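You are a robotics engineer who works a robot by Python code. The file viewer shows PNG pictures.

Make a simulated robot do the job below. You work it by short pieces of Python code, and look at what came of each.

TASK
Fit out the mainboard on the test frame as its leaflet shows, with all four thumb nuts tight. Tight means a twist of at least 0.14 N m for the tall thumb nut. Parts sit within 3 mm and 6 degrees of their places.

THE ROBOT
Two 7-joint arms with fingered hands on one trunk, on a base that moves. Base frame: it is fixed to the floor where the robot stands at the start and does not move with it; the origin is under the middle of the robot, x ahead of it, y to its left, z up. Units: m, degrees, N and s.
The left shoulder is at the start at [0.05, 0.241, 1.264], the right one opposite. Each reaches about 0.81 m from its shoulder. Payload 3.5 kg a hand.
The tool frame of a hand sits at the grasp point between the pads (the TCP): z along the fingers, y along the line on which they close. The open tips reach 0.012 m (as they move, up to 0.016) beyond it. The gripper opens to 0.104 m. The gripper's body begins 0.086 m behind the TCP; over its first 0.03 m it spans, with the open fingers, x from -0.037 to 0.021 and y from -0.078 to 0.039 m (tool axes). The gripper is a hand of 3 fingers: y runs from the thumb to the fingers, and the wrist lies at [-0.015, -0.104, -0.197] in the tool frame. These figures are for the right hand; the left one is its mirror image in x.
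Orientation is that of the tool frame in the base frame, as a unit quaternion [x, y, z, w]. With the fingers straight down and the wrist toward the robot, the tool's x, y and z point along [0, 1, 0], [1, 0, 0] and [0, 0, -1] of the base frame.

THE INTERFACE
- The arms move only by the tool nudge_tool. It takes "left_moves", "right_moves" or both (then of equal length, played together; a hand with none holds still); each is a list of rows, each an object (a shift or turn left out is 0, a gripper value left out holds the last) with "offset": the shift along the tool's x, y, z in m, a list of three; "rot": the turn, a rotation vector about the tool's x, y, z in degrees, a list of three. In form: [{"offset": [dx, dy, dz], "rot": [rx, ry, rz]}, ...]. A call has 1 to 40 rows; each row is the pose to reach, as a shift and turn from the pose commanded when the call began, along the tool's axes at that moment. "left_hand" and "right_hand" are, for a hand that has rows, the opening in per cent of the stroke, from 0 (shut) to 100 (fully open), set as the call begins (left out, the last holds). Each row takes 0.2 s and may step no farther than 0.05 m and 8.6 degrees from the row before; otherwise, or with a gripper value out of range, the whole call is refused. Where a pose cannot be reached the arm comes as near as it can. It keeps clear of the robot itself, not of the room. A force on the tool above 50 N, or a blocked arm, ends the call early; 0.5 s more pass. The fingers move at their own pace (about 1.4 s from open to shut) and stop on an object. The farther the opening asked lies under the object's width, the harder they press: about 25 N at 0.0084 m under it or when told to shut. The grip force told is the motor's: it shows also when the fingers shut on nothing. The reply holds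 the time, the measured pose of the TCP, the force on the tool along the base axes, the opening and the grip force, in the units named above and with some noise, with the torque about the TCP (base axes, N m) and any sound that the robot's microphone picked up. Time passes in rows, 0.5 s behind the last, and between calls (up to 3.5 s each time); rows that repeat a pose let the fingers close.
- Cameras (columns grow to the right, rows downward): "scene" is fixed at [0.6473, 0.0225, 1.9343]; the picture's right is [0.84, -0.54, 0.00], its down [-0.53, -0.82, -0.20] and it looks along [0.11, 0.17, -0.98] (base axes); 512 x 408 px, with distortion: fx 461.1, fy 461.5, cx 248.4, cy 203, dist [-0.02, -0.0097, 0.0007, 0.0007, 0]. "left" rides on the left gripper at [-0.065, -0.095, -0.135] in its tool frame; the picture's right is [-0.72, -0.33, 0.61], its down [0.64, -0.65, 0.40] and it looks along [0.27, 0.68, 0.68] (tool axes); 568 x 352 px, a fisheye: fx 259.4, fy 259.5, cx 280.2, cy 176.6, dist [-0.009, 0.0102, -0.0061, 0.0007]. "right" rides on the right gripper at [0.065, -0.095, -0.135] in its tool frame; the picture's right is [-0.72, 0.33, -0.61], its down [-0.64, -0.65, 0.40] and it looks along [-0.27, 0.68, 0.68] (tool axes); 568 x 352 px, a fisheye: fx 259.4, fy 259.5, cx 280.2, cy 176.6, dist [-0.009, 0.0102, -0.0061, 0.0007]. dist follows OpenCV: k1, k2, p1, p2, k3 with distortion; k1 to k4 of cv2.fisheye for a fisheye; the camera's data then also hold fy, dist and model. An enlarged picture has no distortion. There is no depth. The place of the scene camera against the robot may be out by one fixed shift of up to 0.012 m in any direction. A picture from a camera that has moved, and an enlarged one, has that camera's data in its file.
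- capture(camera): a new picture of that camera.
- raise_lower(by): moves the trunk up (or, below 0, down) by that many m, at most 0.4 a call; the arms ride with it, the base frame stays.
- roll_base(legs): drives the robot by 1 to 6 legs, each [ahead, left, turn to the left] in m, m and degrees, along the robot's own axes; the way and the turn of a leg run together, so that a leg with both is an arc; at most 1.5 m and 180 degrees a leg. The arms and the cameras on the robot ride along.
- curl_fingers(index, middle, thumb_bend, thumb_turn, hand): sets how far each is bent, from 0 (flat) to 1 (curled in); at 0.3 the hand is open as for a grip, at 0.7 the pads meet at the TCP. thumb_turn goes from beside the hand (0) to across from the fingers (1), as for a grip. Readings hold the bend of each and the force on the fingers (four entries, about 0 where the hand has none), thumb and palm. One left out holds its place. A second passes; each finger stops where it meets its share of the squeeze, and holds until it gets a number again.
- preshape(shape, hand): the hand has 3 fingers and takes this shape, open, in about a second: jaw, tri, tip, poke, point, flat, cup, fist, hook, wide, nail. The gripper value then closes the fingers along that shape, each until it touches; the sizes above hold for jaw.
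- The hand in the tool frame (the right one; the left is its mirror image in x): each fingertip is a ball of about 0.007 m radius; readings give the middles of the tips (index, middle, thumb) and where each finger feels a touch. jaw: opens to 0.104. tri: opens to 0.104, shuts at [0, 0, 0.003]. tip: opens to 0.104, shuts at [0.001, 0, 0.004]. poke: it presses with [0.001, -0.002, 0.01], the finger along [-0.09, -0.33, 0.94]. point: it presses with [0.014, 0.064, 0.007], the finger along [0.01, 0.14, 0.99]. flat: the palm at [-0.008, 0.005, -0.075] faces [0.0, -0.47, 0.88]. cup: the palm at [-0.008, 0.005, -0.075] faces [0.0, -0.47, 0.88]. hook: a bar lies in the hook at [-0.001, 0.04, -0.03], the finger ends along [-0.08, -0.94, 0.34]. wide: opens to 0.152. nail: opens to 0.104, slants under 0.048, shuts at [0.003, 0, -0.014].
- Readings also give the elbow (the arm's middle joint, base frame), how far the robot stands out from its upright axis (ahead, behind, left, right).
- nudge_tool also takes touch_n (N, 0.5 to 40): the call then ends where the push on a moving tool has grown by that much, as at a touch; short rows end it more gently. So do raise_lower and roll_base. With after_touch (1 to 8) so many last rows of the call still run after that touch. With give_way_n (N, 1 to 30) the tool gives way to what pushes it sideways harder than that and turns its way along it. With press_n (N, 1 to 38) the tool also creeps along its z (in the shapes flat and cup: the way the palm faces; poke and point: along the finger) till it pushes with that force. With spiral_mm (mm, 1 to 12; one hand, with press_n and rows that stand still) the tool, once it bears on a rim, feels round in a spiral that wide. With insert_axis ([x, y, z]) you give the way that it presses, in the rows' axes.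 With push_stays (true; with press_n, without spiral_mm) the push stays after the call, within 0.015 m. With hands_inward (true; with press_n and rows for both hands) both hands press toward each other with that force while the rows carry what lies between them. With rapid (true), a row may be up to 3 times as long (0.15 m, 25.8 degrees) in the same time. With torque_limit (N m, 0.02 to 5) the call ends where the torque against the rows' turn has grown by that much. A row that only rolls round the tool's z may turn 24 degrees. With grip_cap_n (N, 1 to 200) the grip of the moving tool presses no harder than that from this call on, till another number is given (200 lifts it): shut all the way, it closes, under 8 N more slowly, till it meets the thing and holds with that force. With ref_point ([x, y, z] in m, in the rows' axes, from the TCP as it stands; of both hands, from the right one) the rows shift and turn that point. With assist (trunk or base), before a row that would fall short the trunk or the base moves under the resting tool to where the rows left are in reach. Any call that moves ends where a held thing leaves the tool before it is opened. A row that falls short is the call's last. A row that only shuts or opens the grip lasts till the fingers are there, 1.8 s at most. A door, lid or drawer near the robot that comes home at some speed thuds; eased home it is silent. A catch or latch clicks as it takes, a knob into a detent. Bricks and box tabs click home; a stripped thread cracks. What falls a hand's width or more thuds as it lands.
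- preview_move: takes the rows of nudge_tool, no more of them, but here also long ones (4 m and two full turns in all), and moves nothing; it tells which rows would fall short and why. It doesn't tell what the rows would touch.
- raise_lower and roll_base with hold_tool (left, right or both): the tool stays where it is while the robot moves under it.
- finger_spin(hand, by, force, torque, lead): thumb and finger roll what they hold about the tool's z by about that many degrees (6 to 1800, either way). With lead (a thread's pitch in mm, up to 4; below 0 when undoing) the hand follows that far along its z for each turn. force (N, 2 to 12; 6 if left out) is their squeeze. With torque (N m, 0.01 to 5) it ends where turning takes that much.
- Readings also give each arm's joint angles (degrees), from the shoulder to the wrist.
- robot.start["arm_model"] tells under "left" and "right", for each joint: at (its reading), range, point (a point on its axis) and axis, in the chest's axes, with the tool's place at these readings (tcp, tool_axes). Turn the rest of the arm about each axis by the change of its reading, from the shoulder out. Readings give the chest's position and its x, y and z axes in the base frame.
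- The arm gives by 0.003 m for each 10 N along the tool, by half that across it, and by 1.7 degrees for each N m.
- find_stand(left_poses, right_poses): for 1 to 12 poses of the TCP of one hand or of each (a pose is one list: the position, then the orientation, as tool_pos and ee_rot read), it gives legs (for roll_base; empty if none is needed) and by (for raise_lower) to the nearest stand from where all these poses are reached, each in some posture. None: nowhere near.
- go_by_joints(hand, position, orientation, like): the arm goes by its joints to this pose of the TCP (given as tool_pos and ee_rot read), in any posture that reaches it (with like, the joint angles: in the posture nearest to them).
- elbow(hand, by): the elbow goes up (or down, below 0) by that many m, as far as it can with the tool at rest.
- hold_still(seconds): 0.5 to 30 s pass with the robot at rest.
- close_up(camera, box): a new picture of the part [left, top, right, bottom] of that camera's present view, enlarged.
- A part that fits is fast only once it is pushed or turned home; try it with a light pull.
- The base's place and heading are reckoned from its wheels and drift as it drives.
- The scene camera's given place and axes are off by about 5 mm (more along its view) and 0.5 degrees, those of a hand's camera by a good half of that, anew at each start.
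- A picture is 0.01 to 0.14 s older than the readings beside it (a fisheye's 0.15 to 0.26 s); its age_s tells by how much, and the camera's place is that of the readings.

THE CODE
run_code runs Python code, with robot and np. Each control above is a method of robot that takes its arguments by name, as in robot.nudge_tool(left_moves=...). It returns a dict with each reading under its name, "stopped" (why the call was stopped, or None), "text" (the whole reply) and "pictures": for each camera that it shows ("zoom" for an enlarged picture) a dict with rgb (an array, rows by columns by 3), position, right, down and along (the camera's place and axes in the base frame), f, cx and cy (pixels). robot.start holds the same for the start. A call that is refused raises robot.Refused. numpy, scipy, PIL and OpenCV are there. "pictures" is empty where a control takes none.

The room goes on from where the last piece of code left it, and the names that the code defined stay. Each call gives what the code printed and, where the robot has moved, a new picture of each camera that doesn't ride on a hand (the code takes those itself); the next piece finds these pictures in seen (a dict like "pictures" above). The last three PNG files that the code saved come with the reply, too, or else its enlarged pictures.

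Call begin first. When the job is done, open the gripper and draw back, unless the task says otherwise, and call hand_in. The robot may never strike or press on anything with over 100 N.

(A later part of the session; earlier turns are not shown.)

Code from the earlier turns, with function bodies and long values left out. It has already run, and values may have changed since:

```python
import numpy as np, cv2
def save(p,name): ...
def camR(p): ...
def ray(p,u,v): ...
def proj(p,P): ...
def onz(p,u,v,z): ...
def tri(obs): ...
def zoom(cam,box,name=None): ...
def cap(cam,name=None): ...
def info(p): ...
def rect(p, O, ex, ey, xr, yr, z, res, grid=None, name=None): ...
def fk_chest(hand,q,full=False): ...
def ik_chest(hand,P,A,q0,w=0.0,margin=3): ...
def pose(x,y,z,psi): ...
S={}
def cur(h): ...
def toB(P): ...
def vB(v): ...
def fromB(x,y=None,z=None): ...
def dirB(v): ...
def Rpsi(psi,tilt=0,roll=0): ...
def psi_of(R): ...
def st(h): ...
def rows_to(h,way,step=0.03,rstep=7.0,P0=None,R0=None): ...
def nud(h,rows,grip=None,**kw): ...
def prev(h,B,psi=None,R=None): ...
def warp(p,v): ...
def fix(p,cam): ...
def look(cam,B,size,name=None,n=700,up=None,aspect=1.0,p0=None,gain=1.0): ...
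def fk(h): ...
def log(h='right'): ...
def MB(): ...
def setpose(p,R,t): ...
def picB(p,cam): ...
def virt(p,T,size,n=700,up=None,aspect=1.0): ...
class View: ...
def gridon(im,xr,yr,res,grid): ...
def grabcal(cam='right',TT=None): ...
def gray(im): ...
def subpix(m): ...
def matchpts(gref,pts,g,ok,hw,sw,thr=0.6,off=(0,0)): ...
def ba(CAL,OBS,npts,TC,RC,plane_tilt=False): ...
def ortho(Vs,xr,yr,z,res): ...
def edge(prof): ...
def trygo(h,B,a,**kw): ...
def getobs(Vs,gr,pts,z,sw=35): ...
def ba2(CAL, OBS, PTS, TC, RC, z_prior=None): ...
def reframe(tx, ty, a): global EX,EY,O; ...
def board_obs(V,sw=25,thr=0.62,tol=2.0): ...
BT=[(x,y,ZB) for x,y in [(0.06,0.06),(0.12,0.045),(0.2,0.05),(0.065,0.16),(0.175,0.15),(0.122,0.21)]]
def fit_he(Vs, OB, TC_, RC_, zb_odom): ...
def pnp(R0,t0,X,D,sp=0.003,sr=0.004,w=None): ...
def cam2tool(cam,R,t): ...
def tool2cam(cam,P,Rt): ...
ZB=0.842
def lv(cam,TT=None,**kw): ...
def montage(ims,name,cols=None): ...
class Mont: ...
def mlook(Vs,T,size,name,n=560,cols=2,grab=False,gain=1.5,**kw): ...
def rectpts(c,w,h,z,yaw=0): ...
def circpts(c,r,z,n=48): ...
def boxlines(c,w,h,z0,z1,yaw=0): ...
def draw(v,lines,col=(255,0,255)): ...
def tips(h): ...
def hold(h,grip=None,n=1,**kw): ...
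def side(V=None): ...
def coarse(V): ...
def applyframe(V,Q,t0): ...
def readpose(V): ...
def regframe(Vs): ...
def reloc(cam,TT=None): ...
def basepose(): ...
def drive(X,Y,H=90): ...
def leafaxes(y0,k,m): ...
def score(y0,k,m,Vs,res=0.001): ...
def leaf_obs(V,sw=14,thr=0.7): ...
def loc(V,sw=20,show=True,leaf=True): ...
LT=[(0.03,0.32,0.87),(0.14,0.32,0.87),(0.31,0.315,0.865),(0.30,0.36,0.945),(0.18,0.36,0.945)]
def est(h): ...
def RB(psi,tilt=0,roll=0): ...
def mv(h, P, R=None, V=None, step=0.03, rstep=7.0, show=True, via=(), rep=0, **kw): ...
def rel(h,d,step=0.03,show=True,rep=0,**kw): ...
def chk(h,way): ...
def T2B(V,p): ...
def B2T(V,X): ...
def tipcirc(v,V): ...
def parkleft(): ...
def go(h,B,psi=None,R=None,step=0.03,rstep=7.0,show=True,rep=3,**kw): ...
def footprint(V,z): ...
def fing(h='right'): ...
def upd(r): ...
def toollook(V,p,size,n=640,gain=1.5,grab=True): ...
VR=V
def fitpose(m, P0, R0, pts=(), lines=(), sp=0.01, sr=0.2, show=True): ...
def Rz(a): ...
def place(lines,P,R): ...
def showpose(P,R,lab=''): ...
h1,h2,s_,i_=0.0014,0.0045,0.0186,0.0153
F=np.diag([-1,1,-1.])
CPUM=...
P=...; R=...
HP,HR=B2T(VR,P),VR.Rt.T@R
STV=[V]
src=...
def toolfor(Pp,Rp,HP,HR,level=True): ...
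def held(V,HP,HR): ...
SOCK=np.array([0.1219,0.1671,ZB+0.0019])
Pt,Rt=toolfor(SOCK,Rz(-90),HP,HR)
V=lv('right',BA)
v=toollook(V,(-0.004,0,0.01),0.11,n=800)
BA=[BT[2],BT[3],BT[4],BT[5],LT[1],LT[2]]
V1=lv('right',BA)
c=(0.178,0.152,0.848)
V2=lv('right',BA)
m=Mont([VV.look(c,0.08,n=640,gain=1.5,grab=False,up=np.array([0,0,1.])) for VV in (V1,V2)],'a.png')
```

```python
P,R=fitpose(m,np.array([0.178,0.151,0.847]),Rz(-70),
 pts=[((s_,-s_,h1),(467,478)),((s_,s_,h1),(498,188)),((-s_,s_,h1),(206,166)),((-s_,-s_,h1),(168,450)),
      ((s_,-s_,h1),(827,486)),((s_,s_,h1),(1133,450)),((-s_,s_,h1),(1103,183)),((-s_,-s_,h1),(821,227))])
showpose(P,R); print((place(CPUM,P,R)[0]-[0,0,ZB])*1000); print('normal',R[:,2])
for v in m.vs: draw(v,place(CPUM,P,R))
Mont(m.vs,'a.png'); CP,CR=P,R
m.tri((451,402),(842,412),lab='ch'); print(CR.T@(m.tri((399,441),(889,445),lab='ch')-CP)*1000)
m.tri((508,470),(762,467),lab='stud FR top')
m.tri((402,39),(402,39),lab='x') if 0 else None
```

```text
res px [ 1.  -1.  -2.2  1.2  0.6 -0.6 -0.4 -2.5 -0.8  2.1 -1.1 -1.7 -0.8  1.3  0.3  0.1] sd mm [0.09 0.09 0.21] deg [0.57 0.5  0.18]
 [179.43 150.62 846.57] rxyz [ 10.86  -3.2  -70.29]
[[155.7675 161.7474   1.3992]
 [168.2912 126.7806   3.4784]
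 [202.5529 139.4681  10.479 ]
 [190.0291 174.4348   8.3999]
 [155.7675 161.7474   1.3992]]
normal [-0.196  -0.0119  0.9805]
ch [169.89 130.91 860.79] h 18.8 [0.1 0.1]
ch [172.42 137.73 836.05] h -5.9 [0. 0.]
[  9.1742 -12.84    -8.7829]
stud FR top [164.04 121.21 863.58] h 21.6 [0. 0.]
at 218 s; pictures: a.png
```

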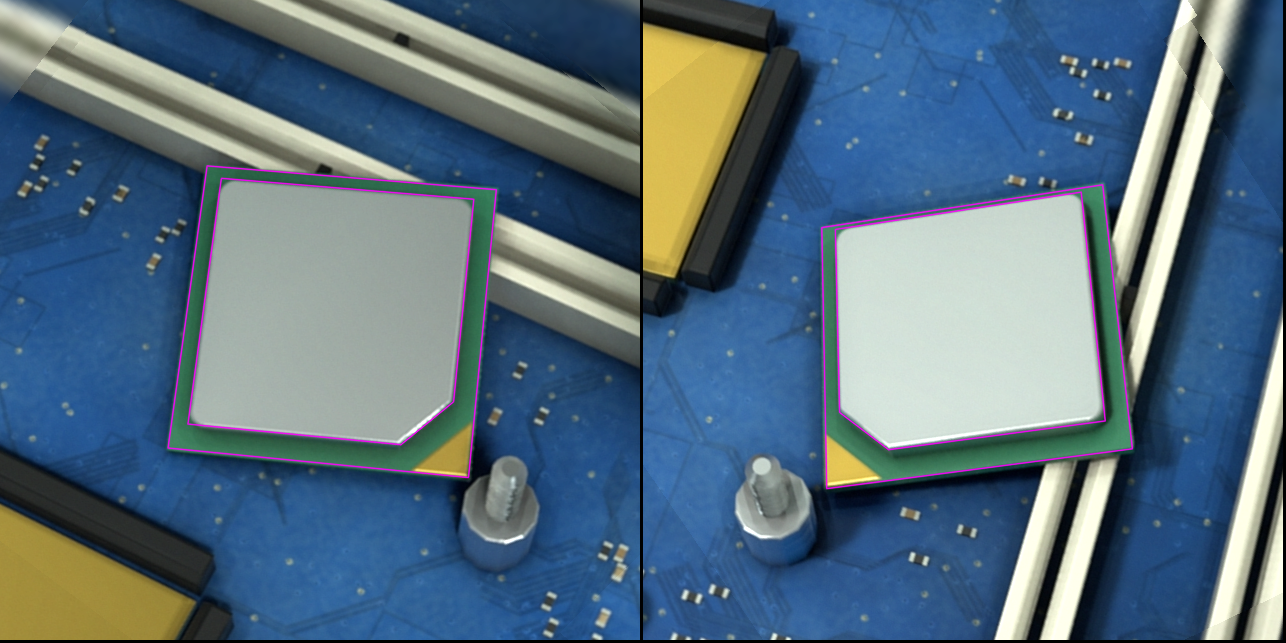

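```python
regframe(STV)
hold('right',43); fing()
mv('right',(0.1766,0.1496,0.885),RB(104),rep=3)
BA=[BT[1],BT[3],BT[5],LT[1]]
V=lv('right',BA); STV.append(V)
mv('right',(0.1766,0.1496,0.862),RB(104),V,step=0.008,rep=2,touch_n=3)
V=lv('right',BA); STV.append(V)
v=toollook(V,(0,0,0.01),0.09,n=800); draw(v,place(CPUM,CP,CR)); tipcirc(v,V); save(v,'a.png'); fing()
print([((CR.T@(T2B(V,t)-CP))*1000).round(1) for t in S['right_fingertips']])
```

```text
frame moved [-0.1  0.6] -0.04 resid [[-0.0, 0.4, -0.8], [-0.1, 0.1, -0.3], [-0.0, -0.4, -0.2], [0.1, -0.1, -0.4]]
tip open 0.0432 grip 0.0 ff [0.1, 0.0, 0.0, 0.0, 0.0, 0.1] tips [[-0.3, 28.2, 3.5], [-9.1, -4.1, -46.7], [0.3, -29.8, 2.9]] touch None
right B [176.6 149.2 883.7] psi 104.2 z [ 0.    -0.009 -1.   ] F [ 0.1 -0.7 -0.4] T [-0.02 -0.01  0.  ] open 0.045 grip 0.0 q [18, 35, -16, 106, 32, -71, 10] elb [ 309. -205. 1024.] stop None
loc right [359, 62] rms 0.26 sd [0.08 0.04 0.04] tcp [176.19 149.09 883.38] vs read [-0.1  0.3 -0.7] rot [-0.01 -0.09 -0.17]
right B [177.2 149.3 861.9] psi 104.4 z [ 0.  0. -1.] F [-0.2  0.1 -0.3] T [-0.01 -0.01  0.05] open 0.045 grip 0.1 q [16, 34, -16, 104, 31, -66, 8] elb [ 304. -212. 1021.] stop None
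loc right [356, 63] rms 0.27 sd [0.06 0.03 0.03] tcp [176.62 148.79 862.93] vs read [-0.6  0.   0.5] rot [-0.12 -0.05 -0.07]
tip open 0.045 grip 0.1 ff [0.0, 0.0, 0.0, 0.0, 0.0, 0.0] tips [[0.1, 28.9, 3.9], [-9.1, -4.1, -46.7], [0.3, -29.8, 2.9]] touch None
[array([-27.3,   2. ,  13.9]), array([ 9.3, 17.1, 60.5]), array([31.1, -4. , 12.7])]
at 222 s; pictures: scene, a.png
```

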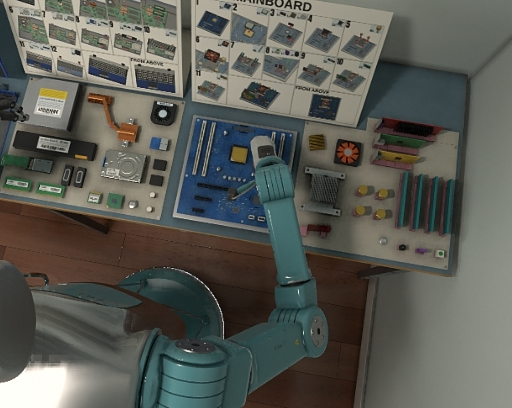

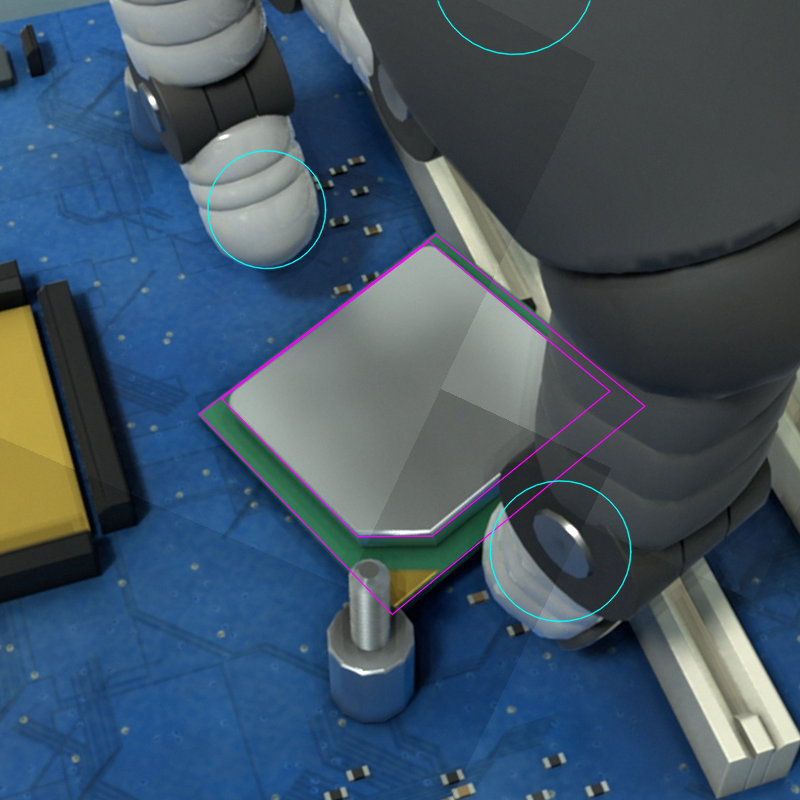

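```python
mv('right',(0.1764,0.1503,0.8555),RB(104),V,step=0.003,rep=1,touch_n=2)
hold('right',n=5,press_n=1.5); st('right'); fing()
V=lv('right',BA)
v=toollook(V,(0,0,0.005),0.09,n=800); draw(v,place(CPUM,CP,CR)); tipcirc(v,V); save(v,'a.png')
print([((CR.T@(T2B(V,t)-CP))*1000).round(1) for t in S['right_fingertips']],[(T2B(V,t)*1000).round(1) for t in S.get('right_touch',[]) if t is not None])
```

```text
right B [177.5 150.1 856.1] psi 103.8 z [ 0.002  0.001 -1.   ] F [-0.9 -0.1  0.5] T [-0.05 -0.   -0.02] open 0.045 grip 0.1 q [16, 33, -17, 103, 31, -66, 8] elb [ 299. -210. 1017.] stop None
right B [177.  150.9 854.4] psi 103.8 z [ 0.001  0.003 -1.   ] F [-0.2 -0.2  2.5] T [0.08 0.03 0.  ] open 0.045 grip 0.0 q [16, 33, -17, 102, 30, -65, 8] elb [ 299. -210. 1017.] stop None
tip open 0.045 grip 0.0 ff [2.1, 0.1, 0.0, 0.0, 0.3, 0.1] tips [[0.1, 28.9, 3.9], [-9.1, -4.1, -46.7], [0.3, -29.8, 2.9]] touch [[0.0026, 0.0317, 0.0117], None, [0.0042, -0.0347, 0.0122]]
loc right [360, 62] rms 0.32 sd [0.06 0.03 0.03] tcp [176.57 150.42 853.95] vs read [-0.3  0.2 -0.9] rot [-0.1  -0.02 -0.06]
[array([-29.3,   1.1,   5.1]), array([ 7.4, 15.8, 51.7]), array([29. , -5.5,  3.9])] [array([166.5, 180.6, 842.3]), array([180.8, 115.7, 841.7])]
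at 225 s; pictures: scene, a.png
```

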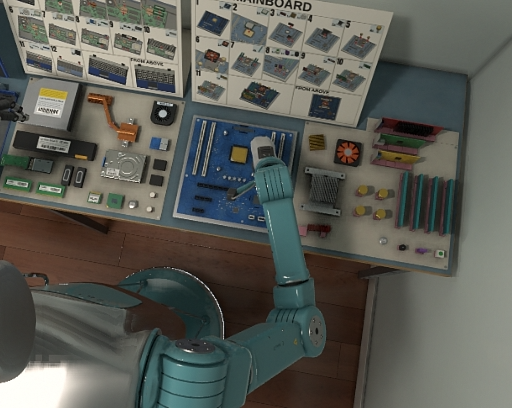

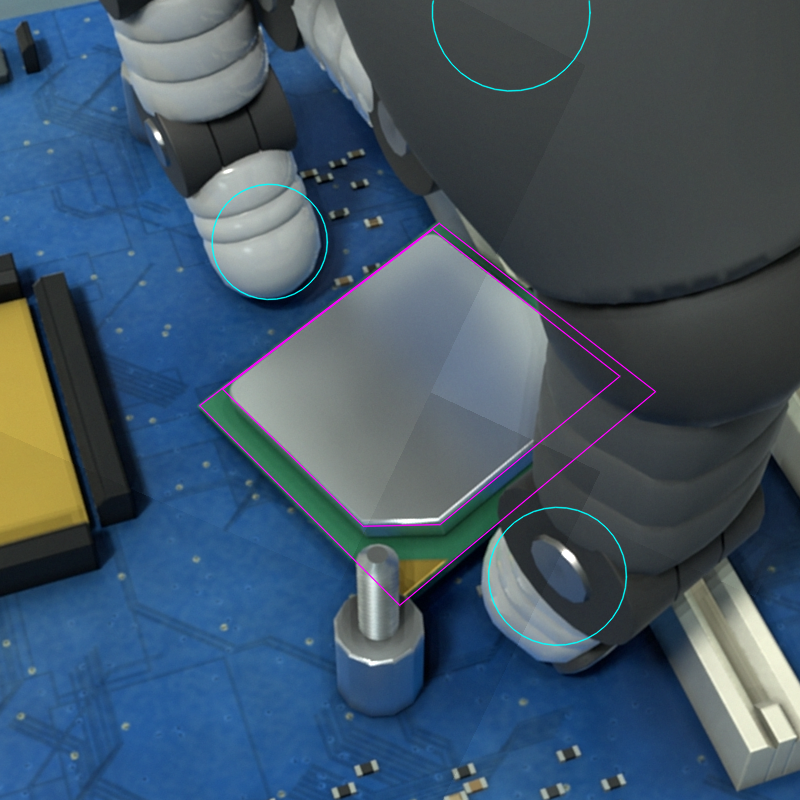

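```python
V0=V
hold('right',0,n=6,press_n=1.0,grip_cap_n=4); st('right'); fing()
V1=est('right'); a=toollook(V1,(0,0,0.005),0.08)
rel('right',(0,0,0.006),step=0.003,rep=1); fing()
V2=est('right'); b=toollook(V2,(0,0,0.005),0.08)
Mont([a,b],'a.png')
```

```text
right B [176.8 149.9 855.7] psi 103.9 z [ 0.002  0.001 -1.   ] F [-0.7 -0.4  2. ] T [0.02 0.01 0.01] open 0.0323 grip 2.8 q [16, 33, -17, 102, 30, -65, 8] elb [ 299. -210. 1017.] stop None
tip open 0.0323 grip 2.8 ff [2.8, 0.0, 0.1, 0.0, 2.5, 0.0] tips [[0.0, 21.9, 3.6], [-7.9, -2.8, -53.7], [-0.6, -23.7, 1.6]] touch [[-0.0008, 0.0192, 0.0086], None, [0.0004, -0.0194, 0.0052]]
right B [177.1 151.6 861.1] psi 103.8 z [ 0.002  0.001 -1.   ] F [-0.1 -0.1  0.8] T [0.02 0.02 0.01] open 0.0176 grip 0.1 q [17, 33, -17, 103, 31, -66, 9] elb [ 304. -209. 1018.] stop stopped in row 4 (right hand): the held thing left the tool; the commanded pose is now the measured one
tip open 0.0176 grip 0.1 ff [1.1, 0.0, 0.0, 0.0, 1.2, 0.0] tips [[-0.7, 17.6, 5.5], [-9.4, -3.8, -48.6], [0.1, -19.4, 3.6]] touch [[-0.0011, 0.0177, 0.0105], None, [-0.0013, -0.0148, 0.0088]]
at 228 s; pictures: scene, a.png
```

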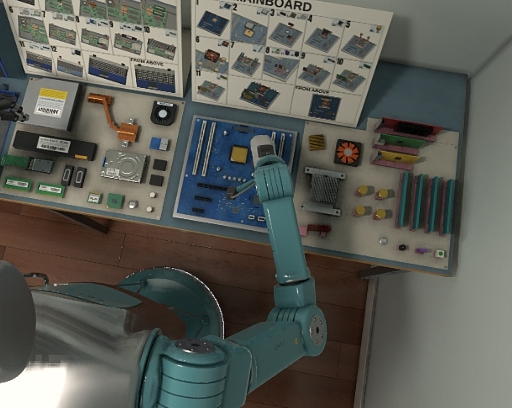

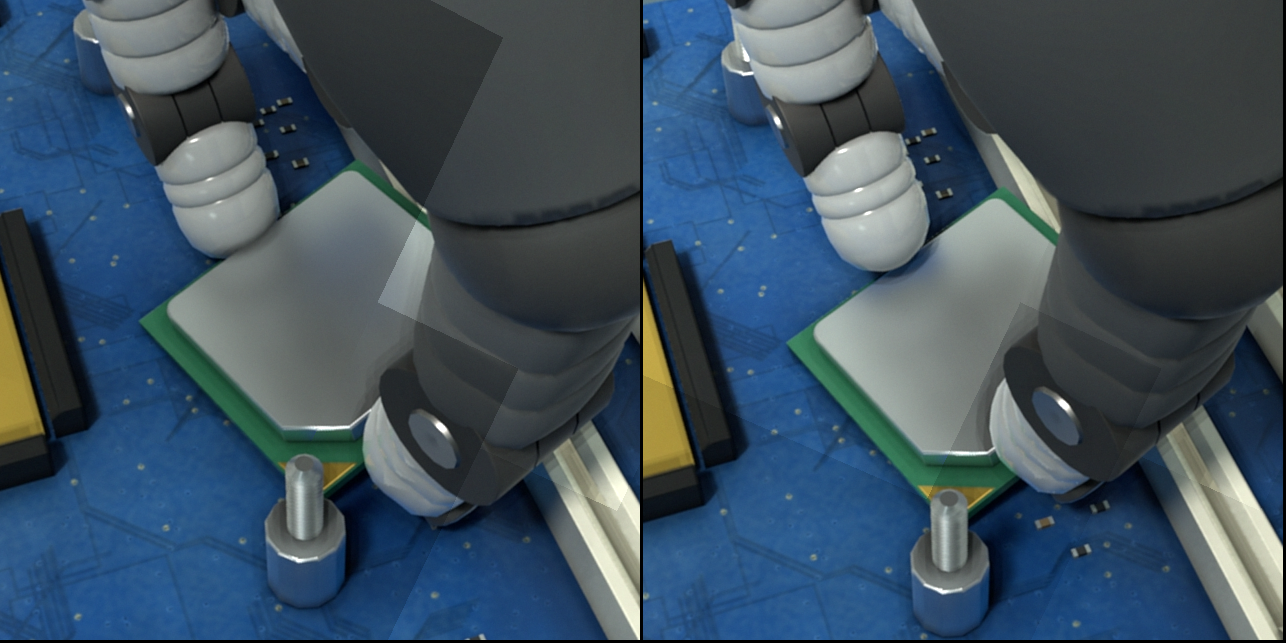

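```python
hold('right',45)
rel('right',(0,0,0.035),step=0.012,rep=2)
BA=[BT[1],BT[3],BT[4],BT[5],LT[1]]
V1=lv('right',BA); c=(0.178,0.152,0.848); V1.tile(c,0.07)
go('right',(0.19,0.13,0.92),20)
upd(robot.preshape(shape='nail',hand='right')); hold('right',44,grip_cap_n=5); fing()
BA2=[BT[3],BT[4],BT[5],(0.17,0.22,ZB),LT[2]]
V2=lv('right',BA2); V2.tile(c,0.07)
m=Mont([VV.look(c,0.08,n=640,gain=1.5,grab=False,up=np.array([0,0,1.])) for VV in (V1,V2)],None)
for v in m.vs: draw(v,place(CPUM,CP,CR))
Mont(m.vs,'a.png')
```

```text
right B [178.2 149.7 896.1] psi 103.8 z [ 0.002  0.001 -1.   ] F [-0.3 -0.1 -0.2] T [0.01 0.01 0.01] open 0.0474 grip 0.0 q [18, 35, -15, 108, 33, -72, 10] elb [ 312. -201. 1026.] stop None
loc right [383, 68] rms 0.26 sd [0.09 0.04 0.04] tcp [176.91 149.68 895.72] vs read [-1.1 -0.1 -0.7] rot [-0.09 -0.04  0.07]
right B [189.1 132.  921.3] psi 20.0 z [-0.002 -0.001 -1.   ] F [0.4 0.1 0.6] T [-0.02 -0.01 -0.02] open 0.0474 grip 0.1 q [26, 8, -16, 104, -27, -115, 70] elb [ 175. -157.  996.] stop None
nail open 0.0444 grip 0.0 ff [0.1, 0.0, 0.0, 0.1, 0.0, 0.0] tips [[1.0, 30.4, -14.4], [-8.9, -2.8, -47.4], [1.4, -29.9, -14.4]] touch None
loc right [269, 81] rms 0.29 sd [0.09 0.1  0.05] tcp [188.12 131.44 920.75] vs read [-1.2 -0.4 -0.1] rot [ 0.09  0.18 -0.01]
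at 235 s; pictures: scene, a.png
```

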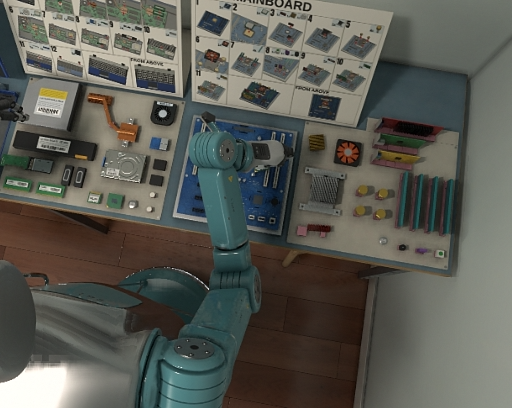

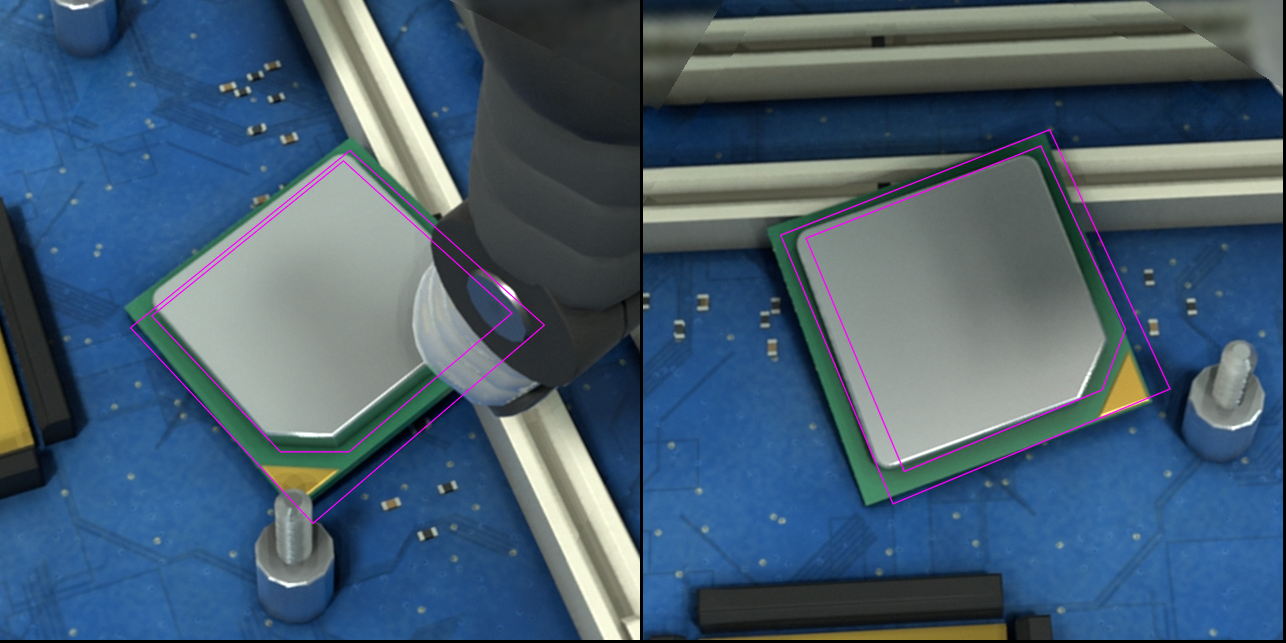

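```python
CP,CR=fitpose(m,CP,CR,
 pts=[((-s_,s_,h1),(353,138)),((-s_,-s_,h1),(125,305)),((0.0102,-0.016,h2),(269,434)),((0.016,-0.0101,h2),(333,435)),
      ((s_,-s_,h1),(1151,399)),((s_,s_,h1),(1038,133)),((-s_,s_,h1),(767,229)),((-s_,-s_,h1),(866,504)),((0.0102,-0.016,h2),(1079,398)),((0.016,-0.0101,h2),(1106,339))])
showpose(CP,CR); print((place(CPUM,CP,CR)[0]-[0,0,ZB])*1000)
Rg=CR@F
# tips' middle at tool x=+1.5, y=-0.7; nail bottom plane at tool z=-0.0058
def gpose(up): return CP+CR[:,2]*up-Rg@np.array([0.0015,-0.0003,-0.0058])
print(gpose(0))
r=robot.preview_move(right_moves=rows_to('right',[(fromB(gpose(0.03)),MB().T@Rg),(fromB(gpose(0)),MB().T@Rg),(fromB(0.123,0.167,0.85),Rpsi(0)),(fromB(0.123,0.167,0.84),Rpsi(0))])); print(r['text'])
mv('right',gpose(0.03),Rg,V2,step=0.015,rep=2)
V=lv('right',BA2)
mv('right',gpose(0.007),Rg,V,step=0.008,rep=2,touch_n=3)
V=lv('right',BA2)
v=toollook(V,(0,0,-0.003),0.10,n=800); draw(v,place(CPUM,CP,CR)); tipcirc(v,V); save(v,'a.png'); fing()
print([((CR.T@(T2B(V,t)-CP))*1000).round(1) for t in S['right_fingertips']]); showpose(B2T(V,CP),F@V.Rt.T@CR)
```

```text
res px [-2.1  0.3  0.7  1.4 -3.   0.1  0.6  1.5 -2.6 -0.5  2.1  0.9 -0.8  0.2 -0.5 -1.9  0.5 -1.3 -0.2 -2.1] sd mm [0.07 0.07 0.18] deg [0.51 0.51 0.16]
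 [179.26 152.87 846.6 ] rxyz [ 10.99  -3.17 -72.81]
[[156.1107 165.0196   1.4062]
 [167.0871 129.5354   3.4623]
 [201.8582 140.7015  10.5427]
 [190.8817 176.1857   8.4865]
 [156.1107 165.0196   1.4062]]
[0.1811 0.1516 0.8411]
every row is in reach
right fingertips at the last pose, as now bent (base frame): [[0.83, 0.311, 0.852], [0.798, 0.326, 0.886], [0.785, 0.352, 0.853]]
right B [176.1 152.7 870.5] psi 17.7 z [ 0.199  0.002 -0.98 ] F [-0.3  0.2 -0.3] T [-0.01 -0.02  0.  ] open 0.0456 grip 0.0 q [28, 4, -24, 86, -38, -108, 80] elb [ 151. -146.  997.] stop None
loc right [144, 74] rms 0.41 sd [0.06 0.08 0.07] tcp [175.89 151.55 870.17] vs read [-0.8 -0.8 -0.1] rot [-0.06  0.01 -0.16]
right B [178.3 150.  847.2] psi 17.6 z [ 0.196  0.008 -0.981] F [-0.4  0.2 -0.5] T [0.04 0.01 0.01] open 0.0456 grip 0.1 q [26, 4, -23, 83, -38, -104, 83] elb [ 156. -152.  993.] stop None
loc right [133, 70] rms 0.48 sd [0.05 0.08 0.06] tcp [178.42 150.92 847.47] vs read [0.2 0.8 0.3] rot [-0.    0.16 -0.2 ]
nail open 0.0456 grip 0.1 ff [0.1, 0.0, 0.0, 0.1, 0.1, 0.0] tips [[1.0, 30.4, -14.4], [-8.1, -3.9, -47.3], [1.4, -29.9, -14.4]] touch None
[array([ 0.8, 29.2, 15.4]), array([ 9.9, -5.1, 48.3]), array([  0.2, -31.1,  15.5])]
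 [1.66 1.2  1.03] rxyz [ 0.06 -0.23  0.21]
at 238 s; pictures: scene, a.png
```

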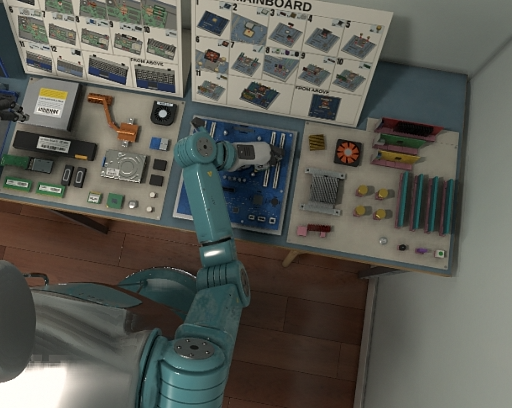

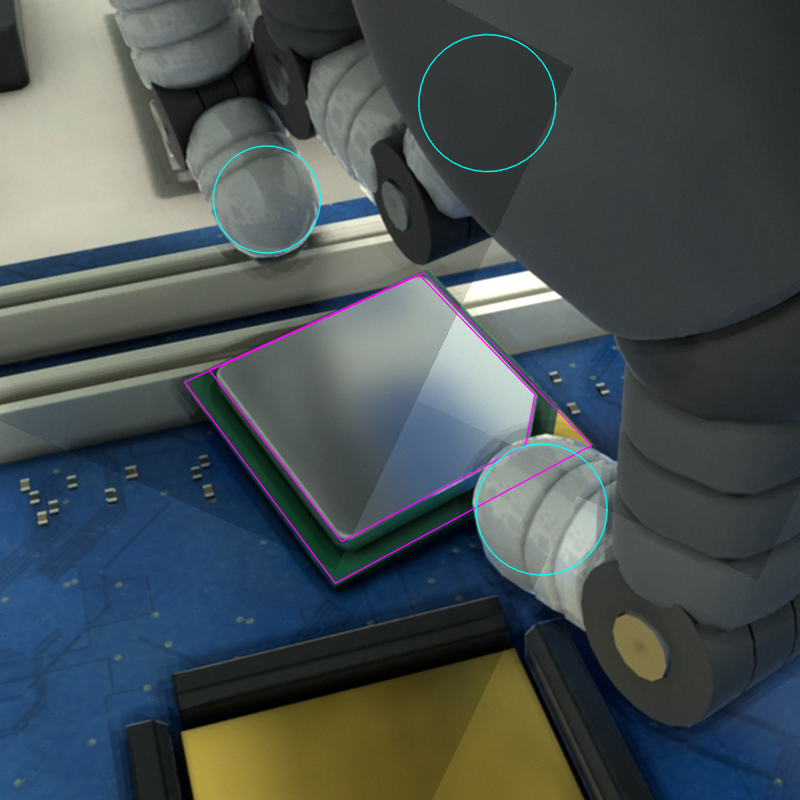

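```python
rel('right',(0,0,0.04),step=0.015,rep=0,show=False)
GA=np.array([[0,-1,0],[-1,0,0],[0,0,-1.]]).T
Rg=CR@GA
def gpose(up): return CP+CR[:,2]*up-Rg@np.array([0.0015,-0.0003,-0.0058])
mv('right',gpose(0.04),Rg,step=0.015,rep=3)
BA=[BT[1],BT[3],BT[5],LT[1]]
V=lv('right',BA)
mv('right',gpose(0.006),Rg,V,step=0.008,rep=2,touch_n=3)
V=lv('right',BA)
v=toollook(V,(0,0,-0.003),0.11,n=800); draw(v,place(CPUM,CP,CR)); tipcirc(v,V); save(v,'a.png'); fing()
print([((CR.T@(T2B(V,t)-CP))*1000).round(1) for t in S['right_fingertips']]); showpose(B2T(V,CP),GA@V.Rt.T@CR)
```

```text
right B [174.7 153.4 881.7] psi 107.2 z [ 0.198  0.003 -0.98 ] F [ 0.   0.4 -0.2] T [-0.01  0.04 -0.07] open 0.0456 grip 0.0 q [23, 36, -26, 107, 24, -74, 11] elb [ 312. -185. 1031.] stop None
loc right [383, 44] rms 0.30 sd [0.07 0.04 0.03] tcp [174.27 153.58 881.  ] vs read [-0.6  0.3 -1. ] rot [ 0.   -0.12  0.02]
right B [180.  155.6 847.1] psi 107.1 z [ 0.197  0.005 -0.98 ] F [ 0.2 -0.2 -0.9] T [ 0.01 -0.    0.  ] open 0.0456 grip 0.1 q [21, 35, -27, 102, 22, -68, 10] elb [ 310. -193. 1025.] stop None
loc right [357, 50] rms 0.38 sd [0.04 0.02 0.03] tcp [180.03 154.97 846.3 ] vs read [ 0.3  0.2 -0.6] rot [ 0.01 -0.02 -0.08]
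nail open 0.0456 grip 0.1 ff [0.0, 0.1, 0.0, 0.0, 0.1, 0.0] tips [[1.0, 30.4, -14.4], [-8.1, -3.9, -47.3], [1.4, -29.9, -14.4]] touch None
[array([-32.2,   0.3,  14. ]), array([ 2.1,  9.3, 46.8]), array([28.1, -0.1, 13.9])]
 [ 1.29 -1.8  -0.46] rxyz [-0.06 -0.03  0.  ]
at 245 s; pictures: scene, a.png
```

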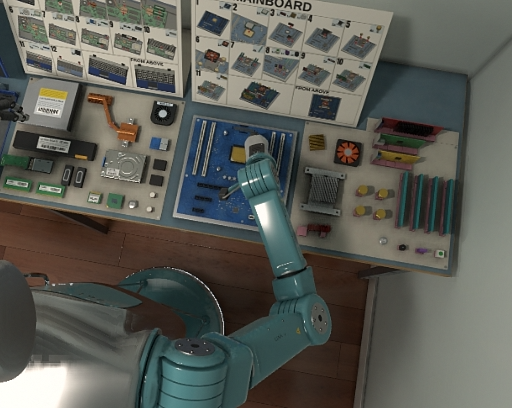

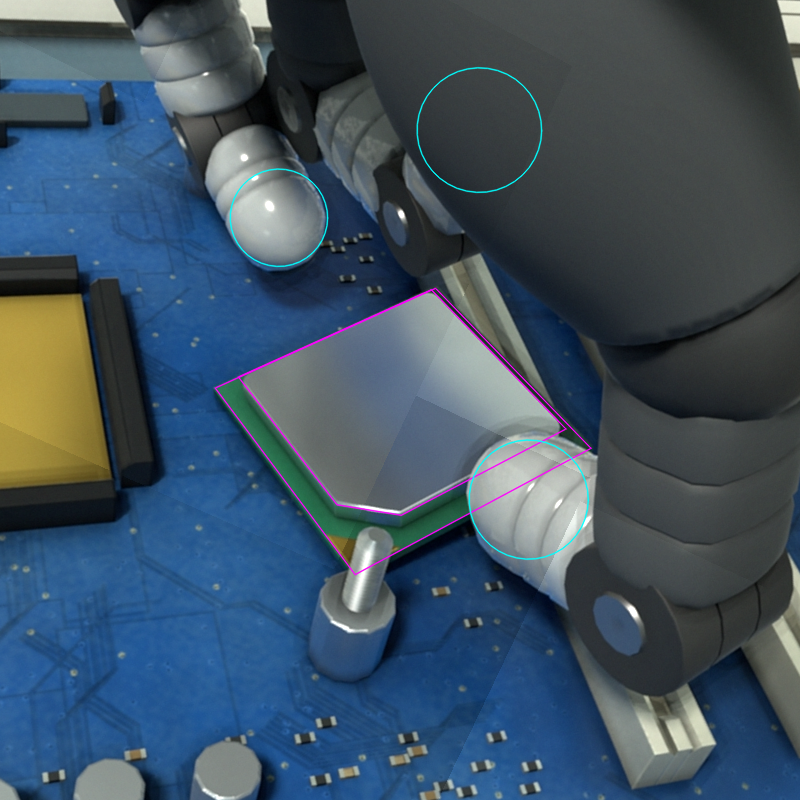

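```python
mv('right',gpose(-0.001),Rg,V,step=0.002,rep=2,touch_n=2); fing()
V=lv('right',BA); showpose(B2T(V,CP),GA@V.Rt.T@CR)
hold('right',n=4,press_n=1.5); st('right'); fing()
V=lv('right',BA); showpose(B2T(V,CP),GA@V.Rt.T@CR)
print([(T2B(V,t)*1000).round(1) for t in (S.get('right_touch') or []) if t is not None])
v=toollook(V,(0,0,-0.007),0.09,n=800); draw(v,place(CPUM,CP,CR)); save(v,'a.png')
```

```text
right B [182.  152.  841.8] psi 107.1 z [ 0.198  0.006 -0.98 ] F [ 0.  -0.5  0.1] T [-0.03  0.03  0.  ] open 0.0456 grip 0.1 q [20, 35, -27, 102, 22, -67, 10] elb [ 309. -194. 1024.] stop None
nail open 0.0456 grip 0.1 ff [0.1, 0.0, 0.0, 0.0, 0.0, 0.0] tips [[1.0, 30.4, -14.4], [-8.1, -3.9, -47.3], [1.4, -29.9, -14.4]] touch None
loc right [357, 56] rms 0.38 sd [0.04 0.02 0.02] tcp [181.57 152.12 841.88] vs read [-0.3  0.8 -0.1] rot [-0.02 -0.03 -0.04]
 [ 1.03  1.14 -5.08] rxyz [-0.08 -0.05  0.04]
right B [181.5 151.8 839.6] psi 107.1 z [ 0.197  0.005 -0.98 ] F [-0.  -0.1 -0.4] T [-0.03  0.03  0.  ] open 0.0456 grip 0.1 q [20, 35, -27, 101, 22, -67, 10] elb [ 309. -194. 1024.] stop None
nail open 0.0456 grip 0.1 ff [0.0, 0.1, 0.0, 0.0, 0.0, 0.1] tips [[1.0, 30.4, -14.4], [-8.1, -3.9, -47.3], [1.4, -29.9, -14.4]] touch None
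loc right [341, 57] rms 0.36 sd [0.04 0.02 0.02] tcp [181.85 152.13 839.64] vs read [-0.2  0.3  0. ] rot [ 0.02 -0.01  0.01]
 [ 0.87  1.09 -7.34] rxyz [-0.05 -0.02  0.04]
[]
at 247 s; pictures: scene, a.png
```

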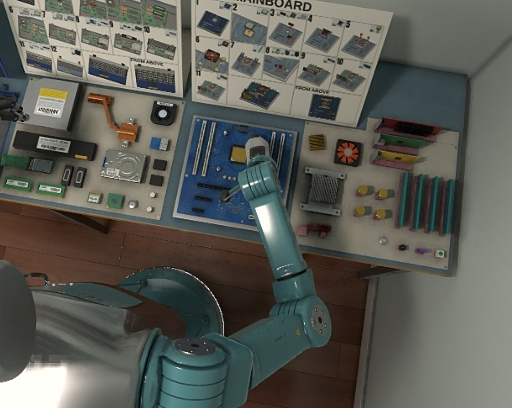

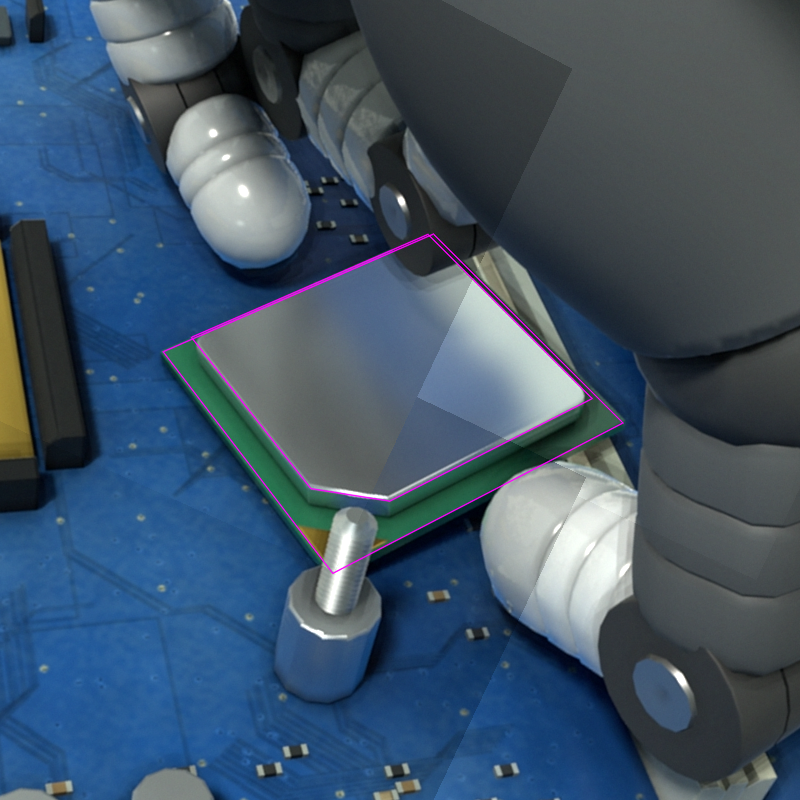

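```python
nud('right',[{'offset':[0,0.0007,0.0008]}]*2); st('right'); fing()
hold('right',0,n=5,grip_cap_n=7); st('right'); fing()
V1=est('right'); a=toollook(V1,(0,0,-0.007),0.075)
rel('right',(0,0,0.006),step=0.003,rep=1); fing()
V2=est('right'); b=toollook(V2,(0,0,-0.007),0.075)
m=Mont([a,b],'a.png')
```

```text
right B [181.7 151.9 839.2] psi 107.1 z [ 0.197  0.005 -0.98 ] F [-0.7  0.   1.7] T [-0.01  0.   -0.01] open 0.0456 grip 0.0 q [20, 35, -27, 101, 22, -67, 10] elb [ 309. -194. 1024.] stop None
nail open 0.0456 grip 0.0 ff [0.0, 0.0, 0.1, 0.0, 1.5, 0.0] tips [[1.0, 30.4, -14.4], [-8.1, -3.9, -47.3], [1.4, -29.9, -14.4]] touch [None, None, [-0.004, -0.0331, -0.009]]
right B [182.9 151.6 839.1] psi 107.1 z [ 0.197  0.005 -0.98 ] F [ 0.8 -0.7  2.5] T [ 0.02 -0.02  0.  ] open 0.0315 grip 5.1 q [20, 35, -27, 101, 22, -67, 10] elb [ 309. -194. 1024.] stop None
nail open 0.0315 grip 5.1 ff [6.5, 0.0, 0.0, 0.0, 8.1, 0.0] tips [[2.0, 22.2, -14.0], [-8.4, -3.2, -53.8], [1.5, -24.2, -14.9]] touch [[0.0, 0.0177, -0.0094], None, [0.0031, -0.0192, -0.0093]]
right B [183.8 152.9 843.8] psi 107.1 z [ 0.198  0.006 -0.98 ] F [ 0.6 -0.  -1. ] T [-0.01  0.   -0.01] open 0.0311 grip 5.1 q [20, 35, -27, 102, 22, -67, 10] elb [ 306. -194. 1028.] stop None
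nail open 0.0311 grip 5.1 ff [7.5, 0.1, 0.0, 0.0, 6.8, 0.0] tips [[2.0, 22.2, -14.0], [-9.2, -4.5, -54.2], [1.5, -24.2, -14.9]] touch [[-0.0001, 0.0182, -0.0095], None, [0.0044, -0.0194, -0.0085]]
at 250 s; pictures: scene, a.png
```

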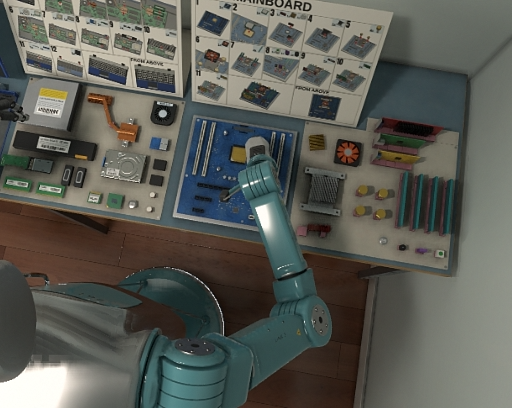

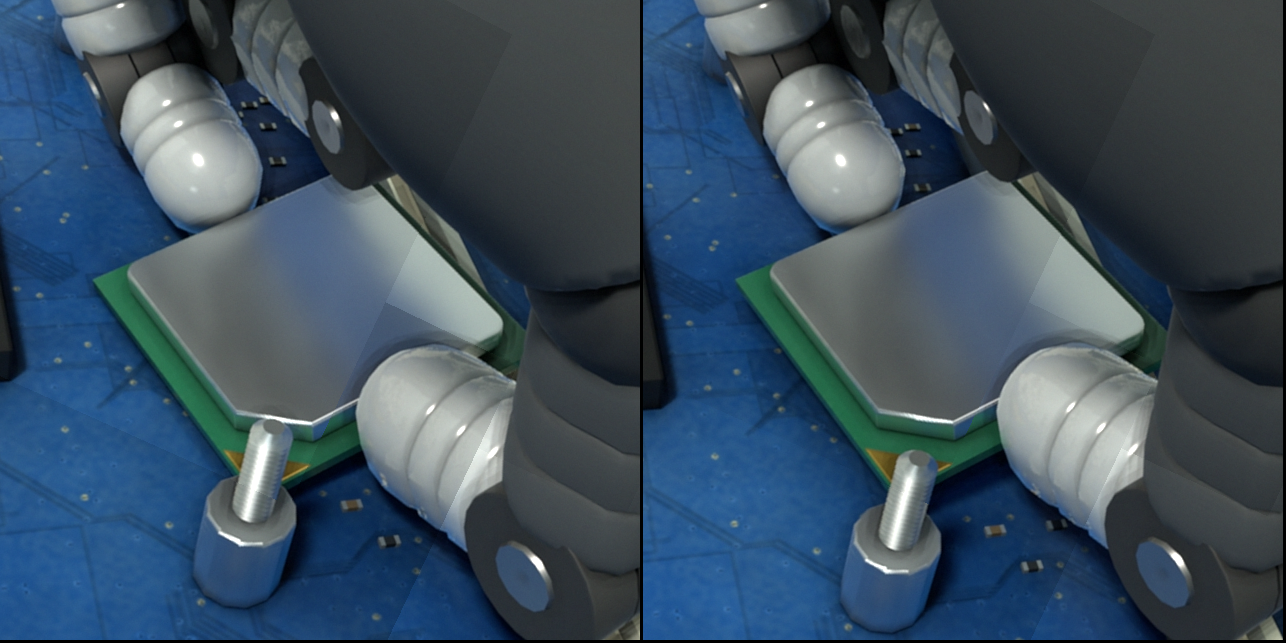

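```python
P,R=fitpose(m,T2B(V2,(0.002,-0.0006,-0.0077)),V2.Rt@GA,sp=(0.0007,0.005,0.0005),sr=(0.05,0.03,0.1),
 pts=[((-s_,-s_,h1),(736,281)),((-i_,-i_,h2),(771,270)),((0.0102,-0.016,h2),(878,410)),((0.016,-0.0101,h2),(953,423)),((i_,i_,h2),(1144,326))],
 lines=[((-0.016,-0.016,h2),(-0.016,0.016,h2),(972,175)),((-s_,-s_,h1),(s_,-s_,h1),(880,466))])
HP,HR=B2T(V2,P),V2.Rt.T@R; showpose(HP,GA@HR,'in hand'); VH0=V2
Pt,Rt=toolfor(SOCK,Rz(-90),HP,HR,level=False); print(Pt,Rt)
P0,R0=V2.P,V2.Rt
mv('right',Pt+[0,0,0.026],Rt,V2,via=[(P0+[0,0.002,0.021],R0)],step=0.008,rstep=3,show=False)
mv('right',Pt+[0,0,0.008],Rt,step=0.005,rep=2,touch_n=3); fing()
BA=[BT[1],BT[3],BT[5],(0.03,0.32,0.87)]
V=lv('right',BA); showpose(*held(V,HP,HR),'cpu')
v=toollook(V,(0,0,-0.004),0.085,n=900); draw(v,place(CPUM,*held(V,HP,HR))); m=Mont([v],'a.png',1)
```

```text
res px [-0.1 -0.1  0.3 -2.2  0.2  1.4  1.6  0.4 -1.7 -2.1 -2.1 -1.4] sd mm [0.3  0.18 0.35] deg [0.51 0.4  0.3 ]
in hand [ 1.56 -0.49 -7.85] rxyz [-0.52 -1.   -0.11]
[0.1235 0.1677 0.8361] [[-1.     -0.0021  0.009 ]
 [-0.0019  0.9998  0.0175]
 [-0.0091  0.0174 -0.9998]]
right B [121.8 170.4 843. ] psi 90.1 z [ 0.004  0.012 -1.   ] F [-0.5  0.7 -0.7] T [ 0.02 -0.04  0.02] open 0.0311 grip 4.7 q [20, 23, -25, 100, 10, -70, 28] elb [ 256. -189.  997.] stop None
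nail open 0.0311 grip 4.7 ff [9.6, 0.0, 0.1, 0.0, 8.2, 0.0] tips [[2.0, 22.2, -14.0], [-9.2, -4.5, -54.2], [2.9, -23.6, -16.1]] touch [[-0.0001, 0.0185, -0.0089], None, [0.0037, -0.0192, -0.0093]]
loc right [97, 47] rms 0.28 sd [0.12 0.05 0.14] tcp [122.09 169.65 842.81] vs read [ 0.1 -0.3 -0.6] rot [-0.08  0.01 -0.16]
cpu [120.48 169.06 850.64] rxyz [ -0.12  -0.27 -89.97]
at 254 s; pictures: scene, a.png
```

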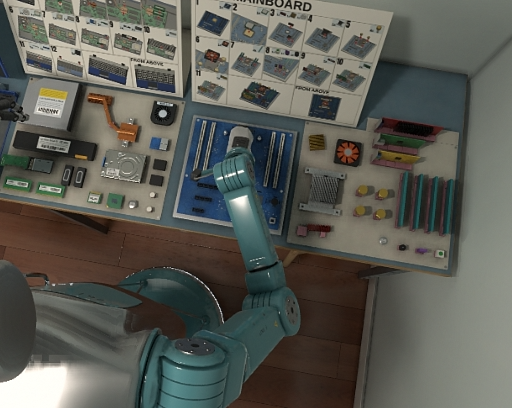

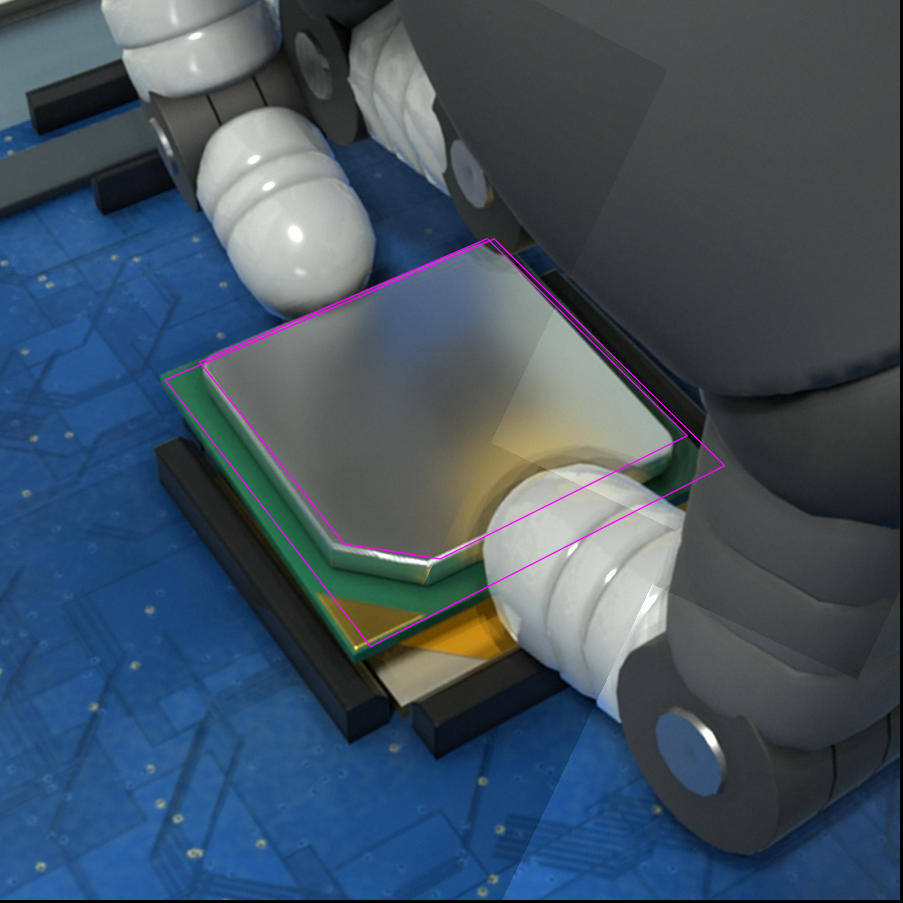

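```python
P,R=fitpose(m,*held(V,HP,HR),sp=(0.001,0.003,0.0006),sr=(0.05,0.04,0.1),
 pts=[((-s_,-s_,h1),(160,376)),((s_,-s_,h1),(356,651)),((-i_,-i_,h2),(203,366)),((0.0102,-0.016,h2),(334,545)),((0.016,-0.0101,h2),(430,561)),((i_,i_,h2),(672,438))],
 lines=[((-0.016,-0.016,h2),(-0.016,0.016,h2),(450,258)),((-0.016,0.016,h2),(0.016,0.016,h2),(590,345)),((s_,-s_,h1),(s_,s_,h1),(480,589))])
HP,HR=B2T(V,P),V.Rt.T@R; showpose(HP,GA@HR,'in hand'); showpose(P,R,'cpu')
def servo(V,Pp,Rp,dz,level=False,**kw):
    Pt,Rt=toolfor(np.array(Pp)+[0,0,dz],Rp,HP,HR,level)
    mv(V.cam,Pt,Rt,V,step=0.003,rep=2,show=False,**kw)
    V=lv(V.cam,BA,show=False); showpose(*held(V,HP,HR),'held'); print('   F',vB(S[V.cam+'_ft_force']).round(1),S['stopped'],V.loc); return V
BA=[BT[1],BT[3],BT[5],(0.03,0.32,0.87)]
V=servo(V,SOCK,Rz(-90),0.0062,touch_n=2)
V=servo(V,SOCK,Rz(-90),0.0050,touch_n=2); fing()
v=toollook(V,(0,0,-0.004),0.085,n=900); draw(v,place(CPUM,*held(V,HP,HR))); m=Mont([v],'a.png',1)
```

```text
res px [ 0.3  3.3  1.5 -1.8  1.3 -2.9 -0.9  0.4 -0.8  0.8 -0.6  1.1  1.5 -0.7 -0.3] sd mm [0.29 0.17 0.32] deg [0.35 0.31 0.21]
in hand [ 2.46 -1.11 -8.54] rxyz [-0.36 -1.46 -1.35]
cpu [119.57 168.43 851.32] rxyz [  0.02  -0.73 -91.21]
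held [120.56 166.15 850.51] rxyz [ -0.16   0.13 -90.2 ]
   F [-0.9  0.8  0.2] None True
held [121.87 166.62 849.28] rxyz [  0.3    0.2  -90.16]
   F [-1.2 -0.5 -0.4] None True
nail open 0.0311 grip 5.3 ff [9.6, 0.0, 0.1, 0.0, 8.2, 0.0] tips [[2.0, 22.2, -14.0], [-9.2, -4.5, -54.2], [2.9, -23.6, -16.1]] touch [[0.0003, 0.0175, -0.0087], None, [0.0041, -0.0186, -0.0086]]
at 256 s; pictures: scene, a.png
```

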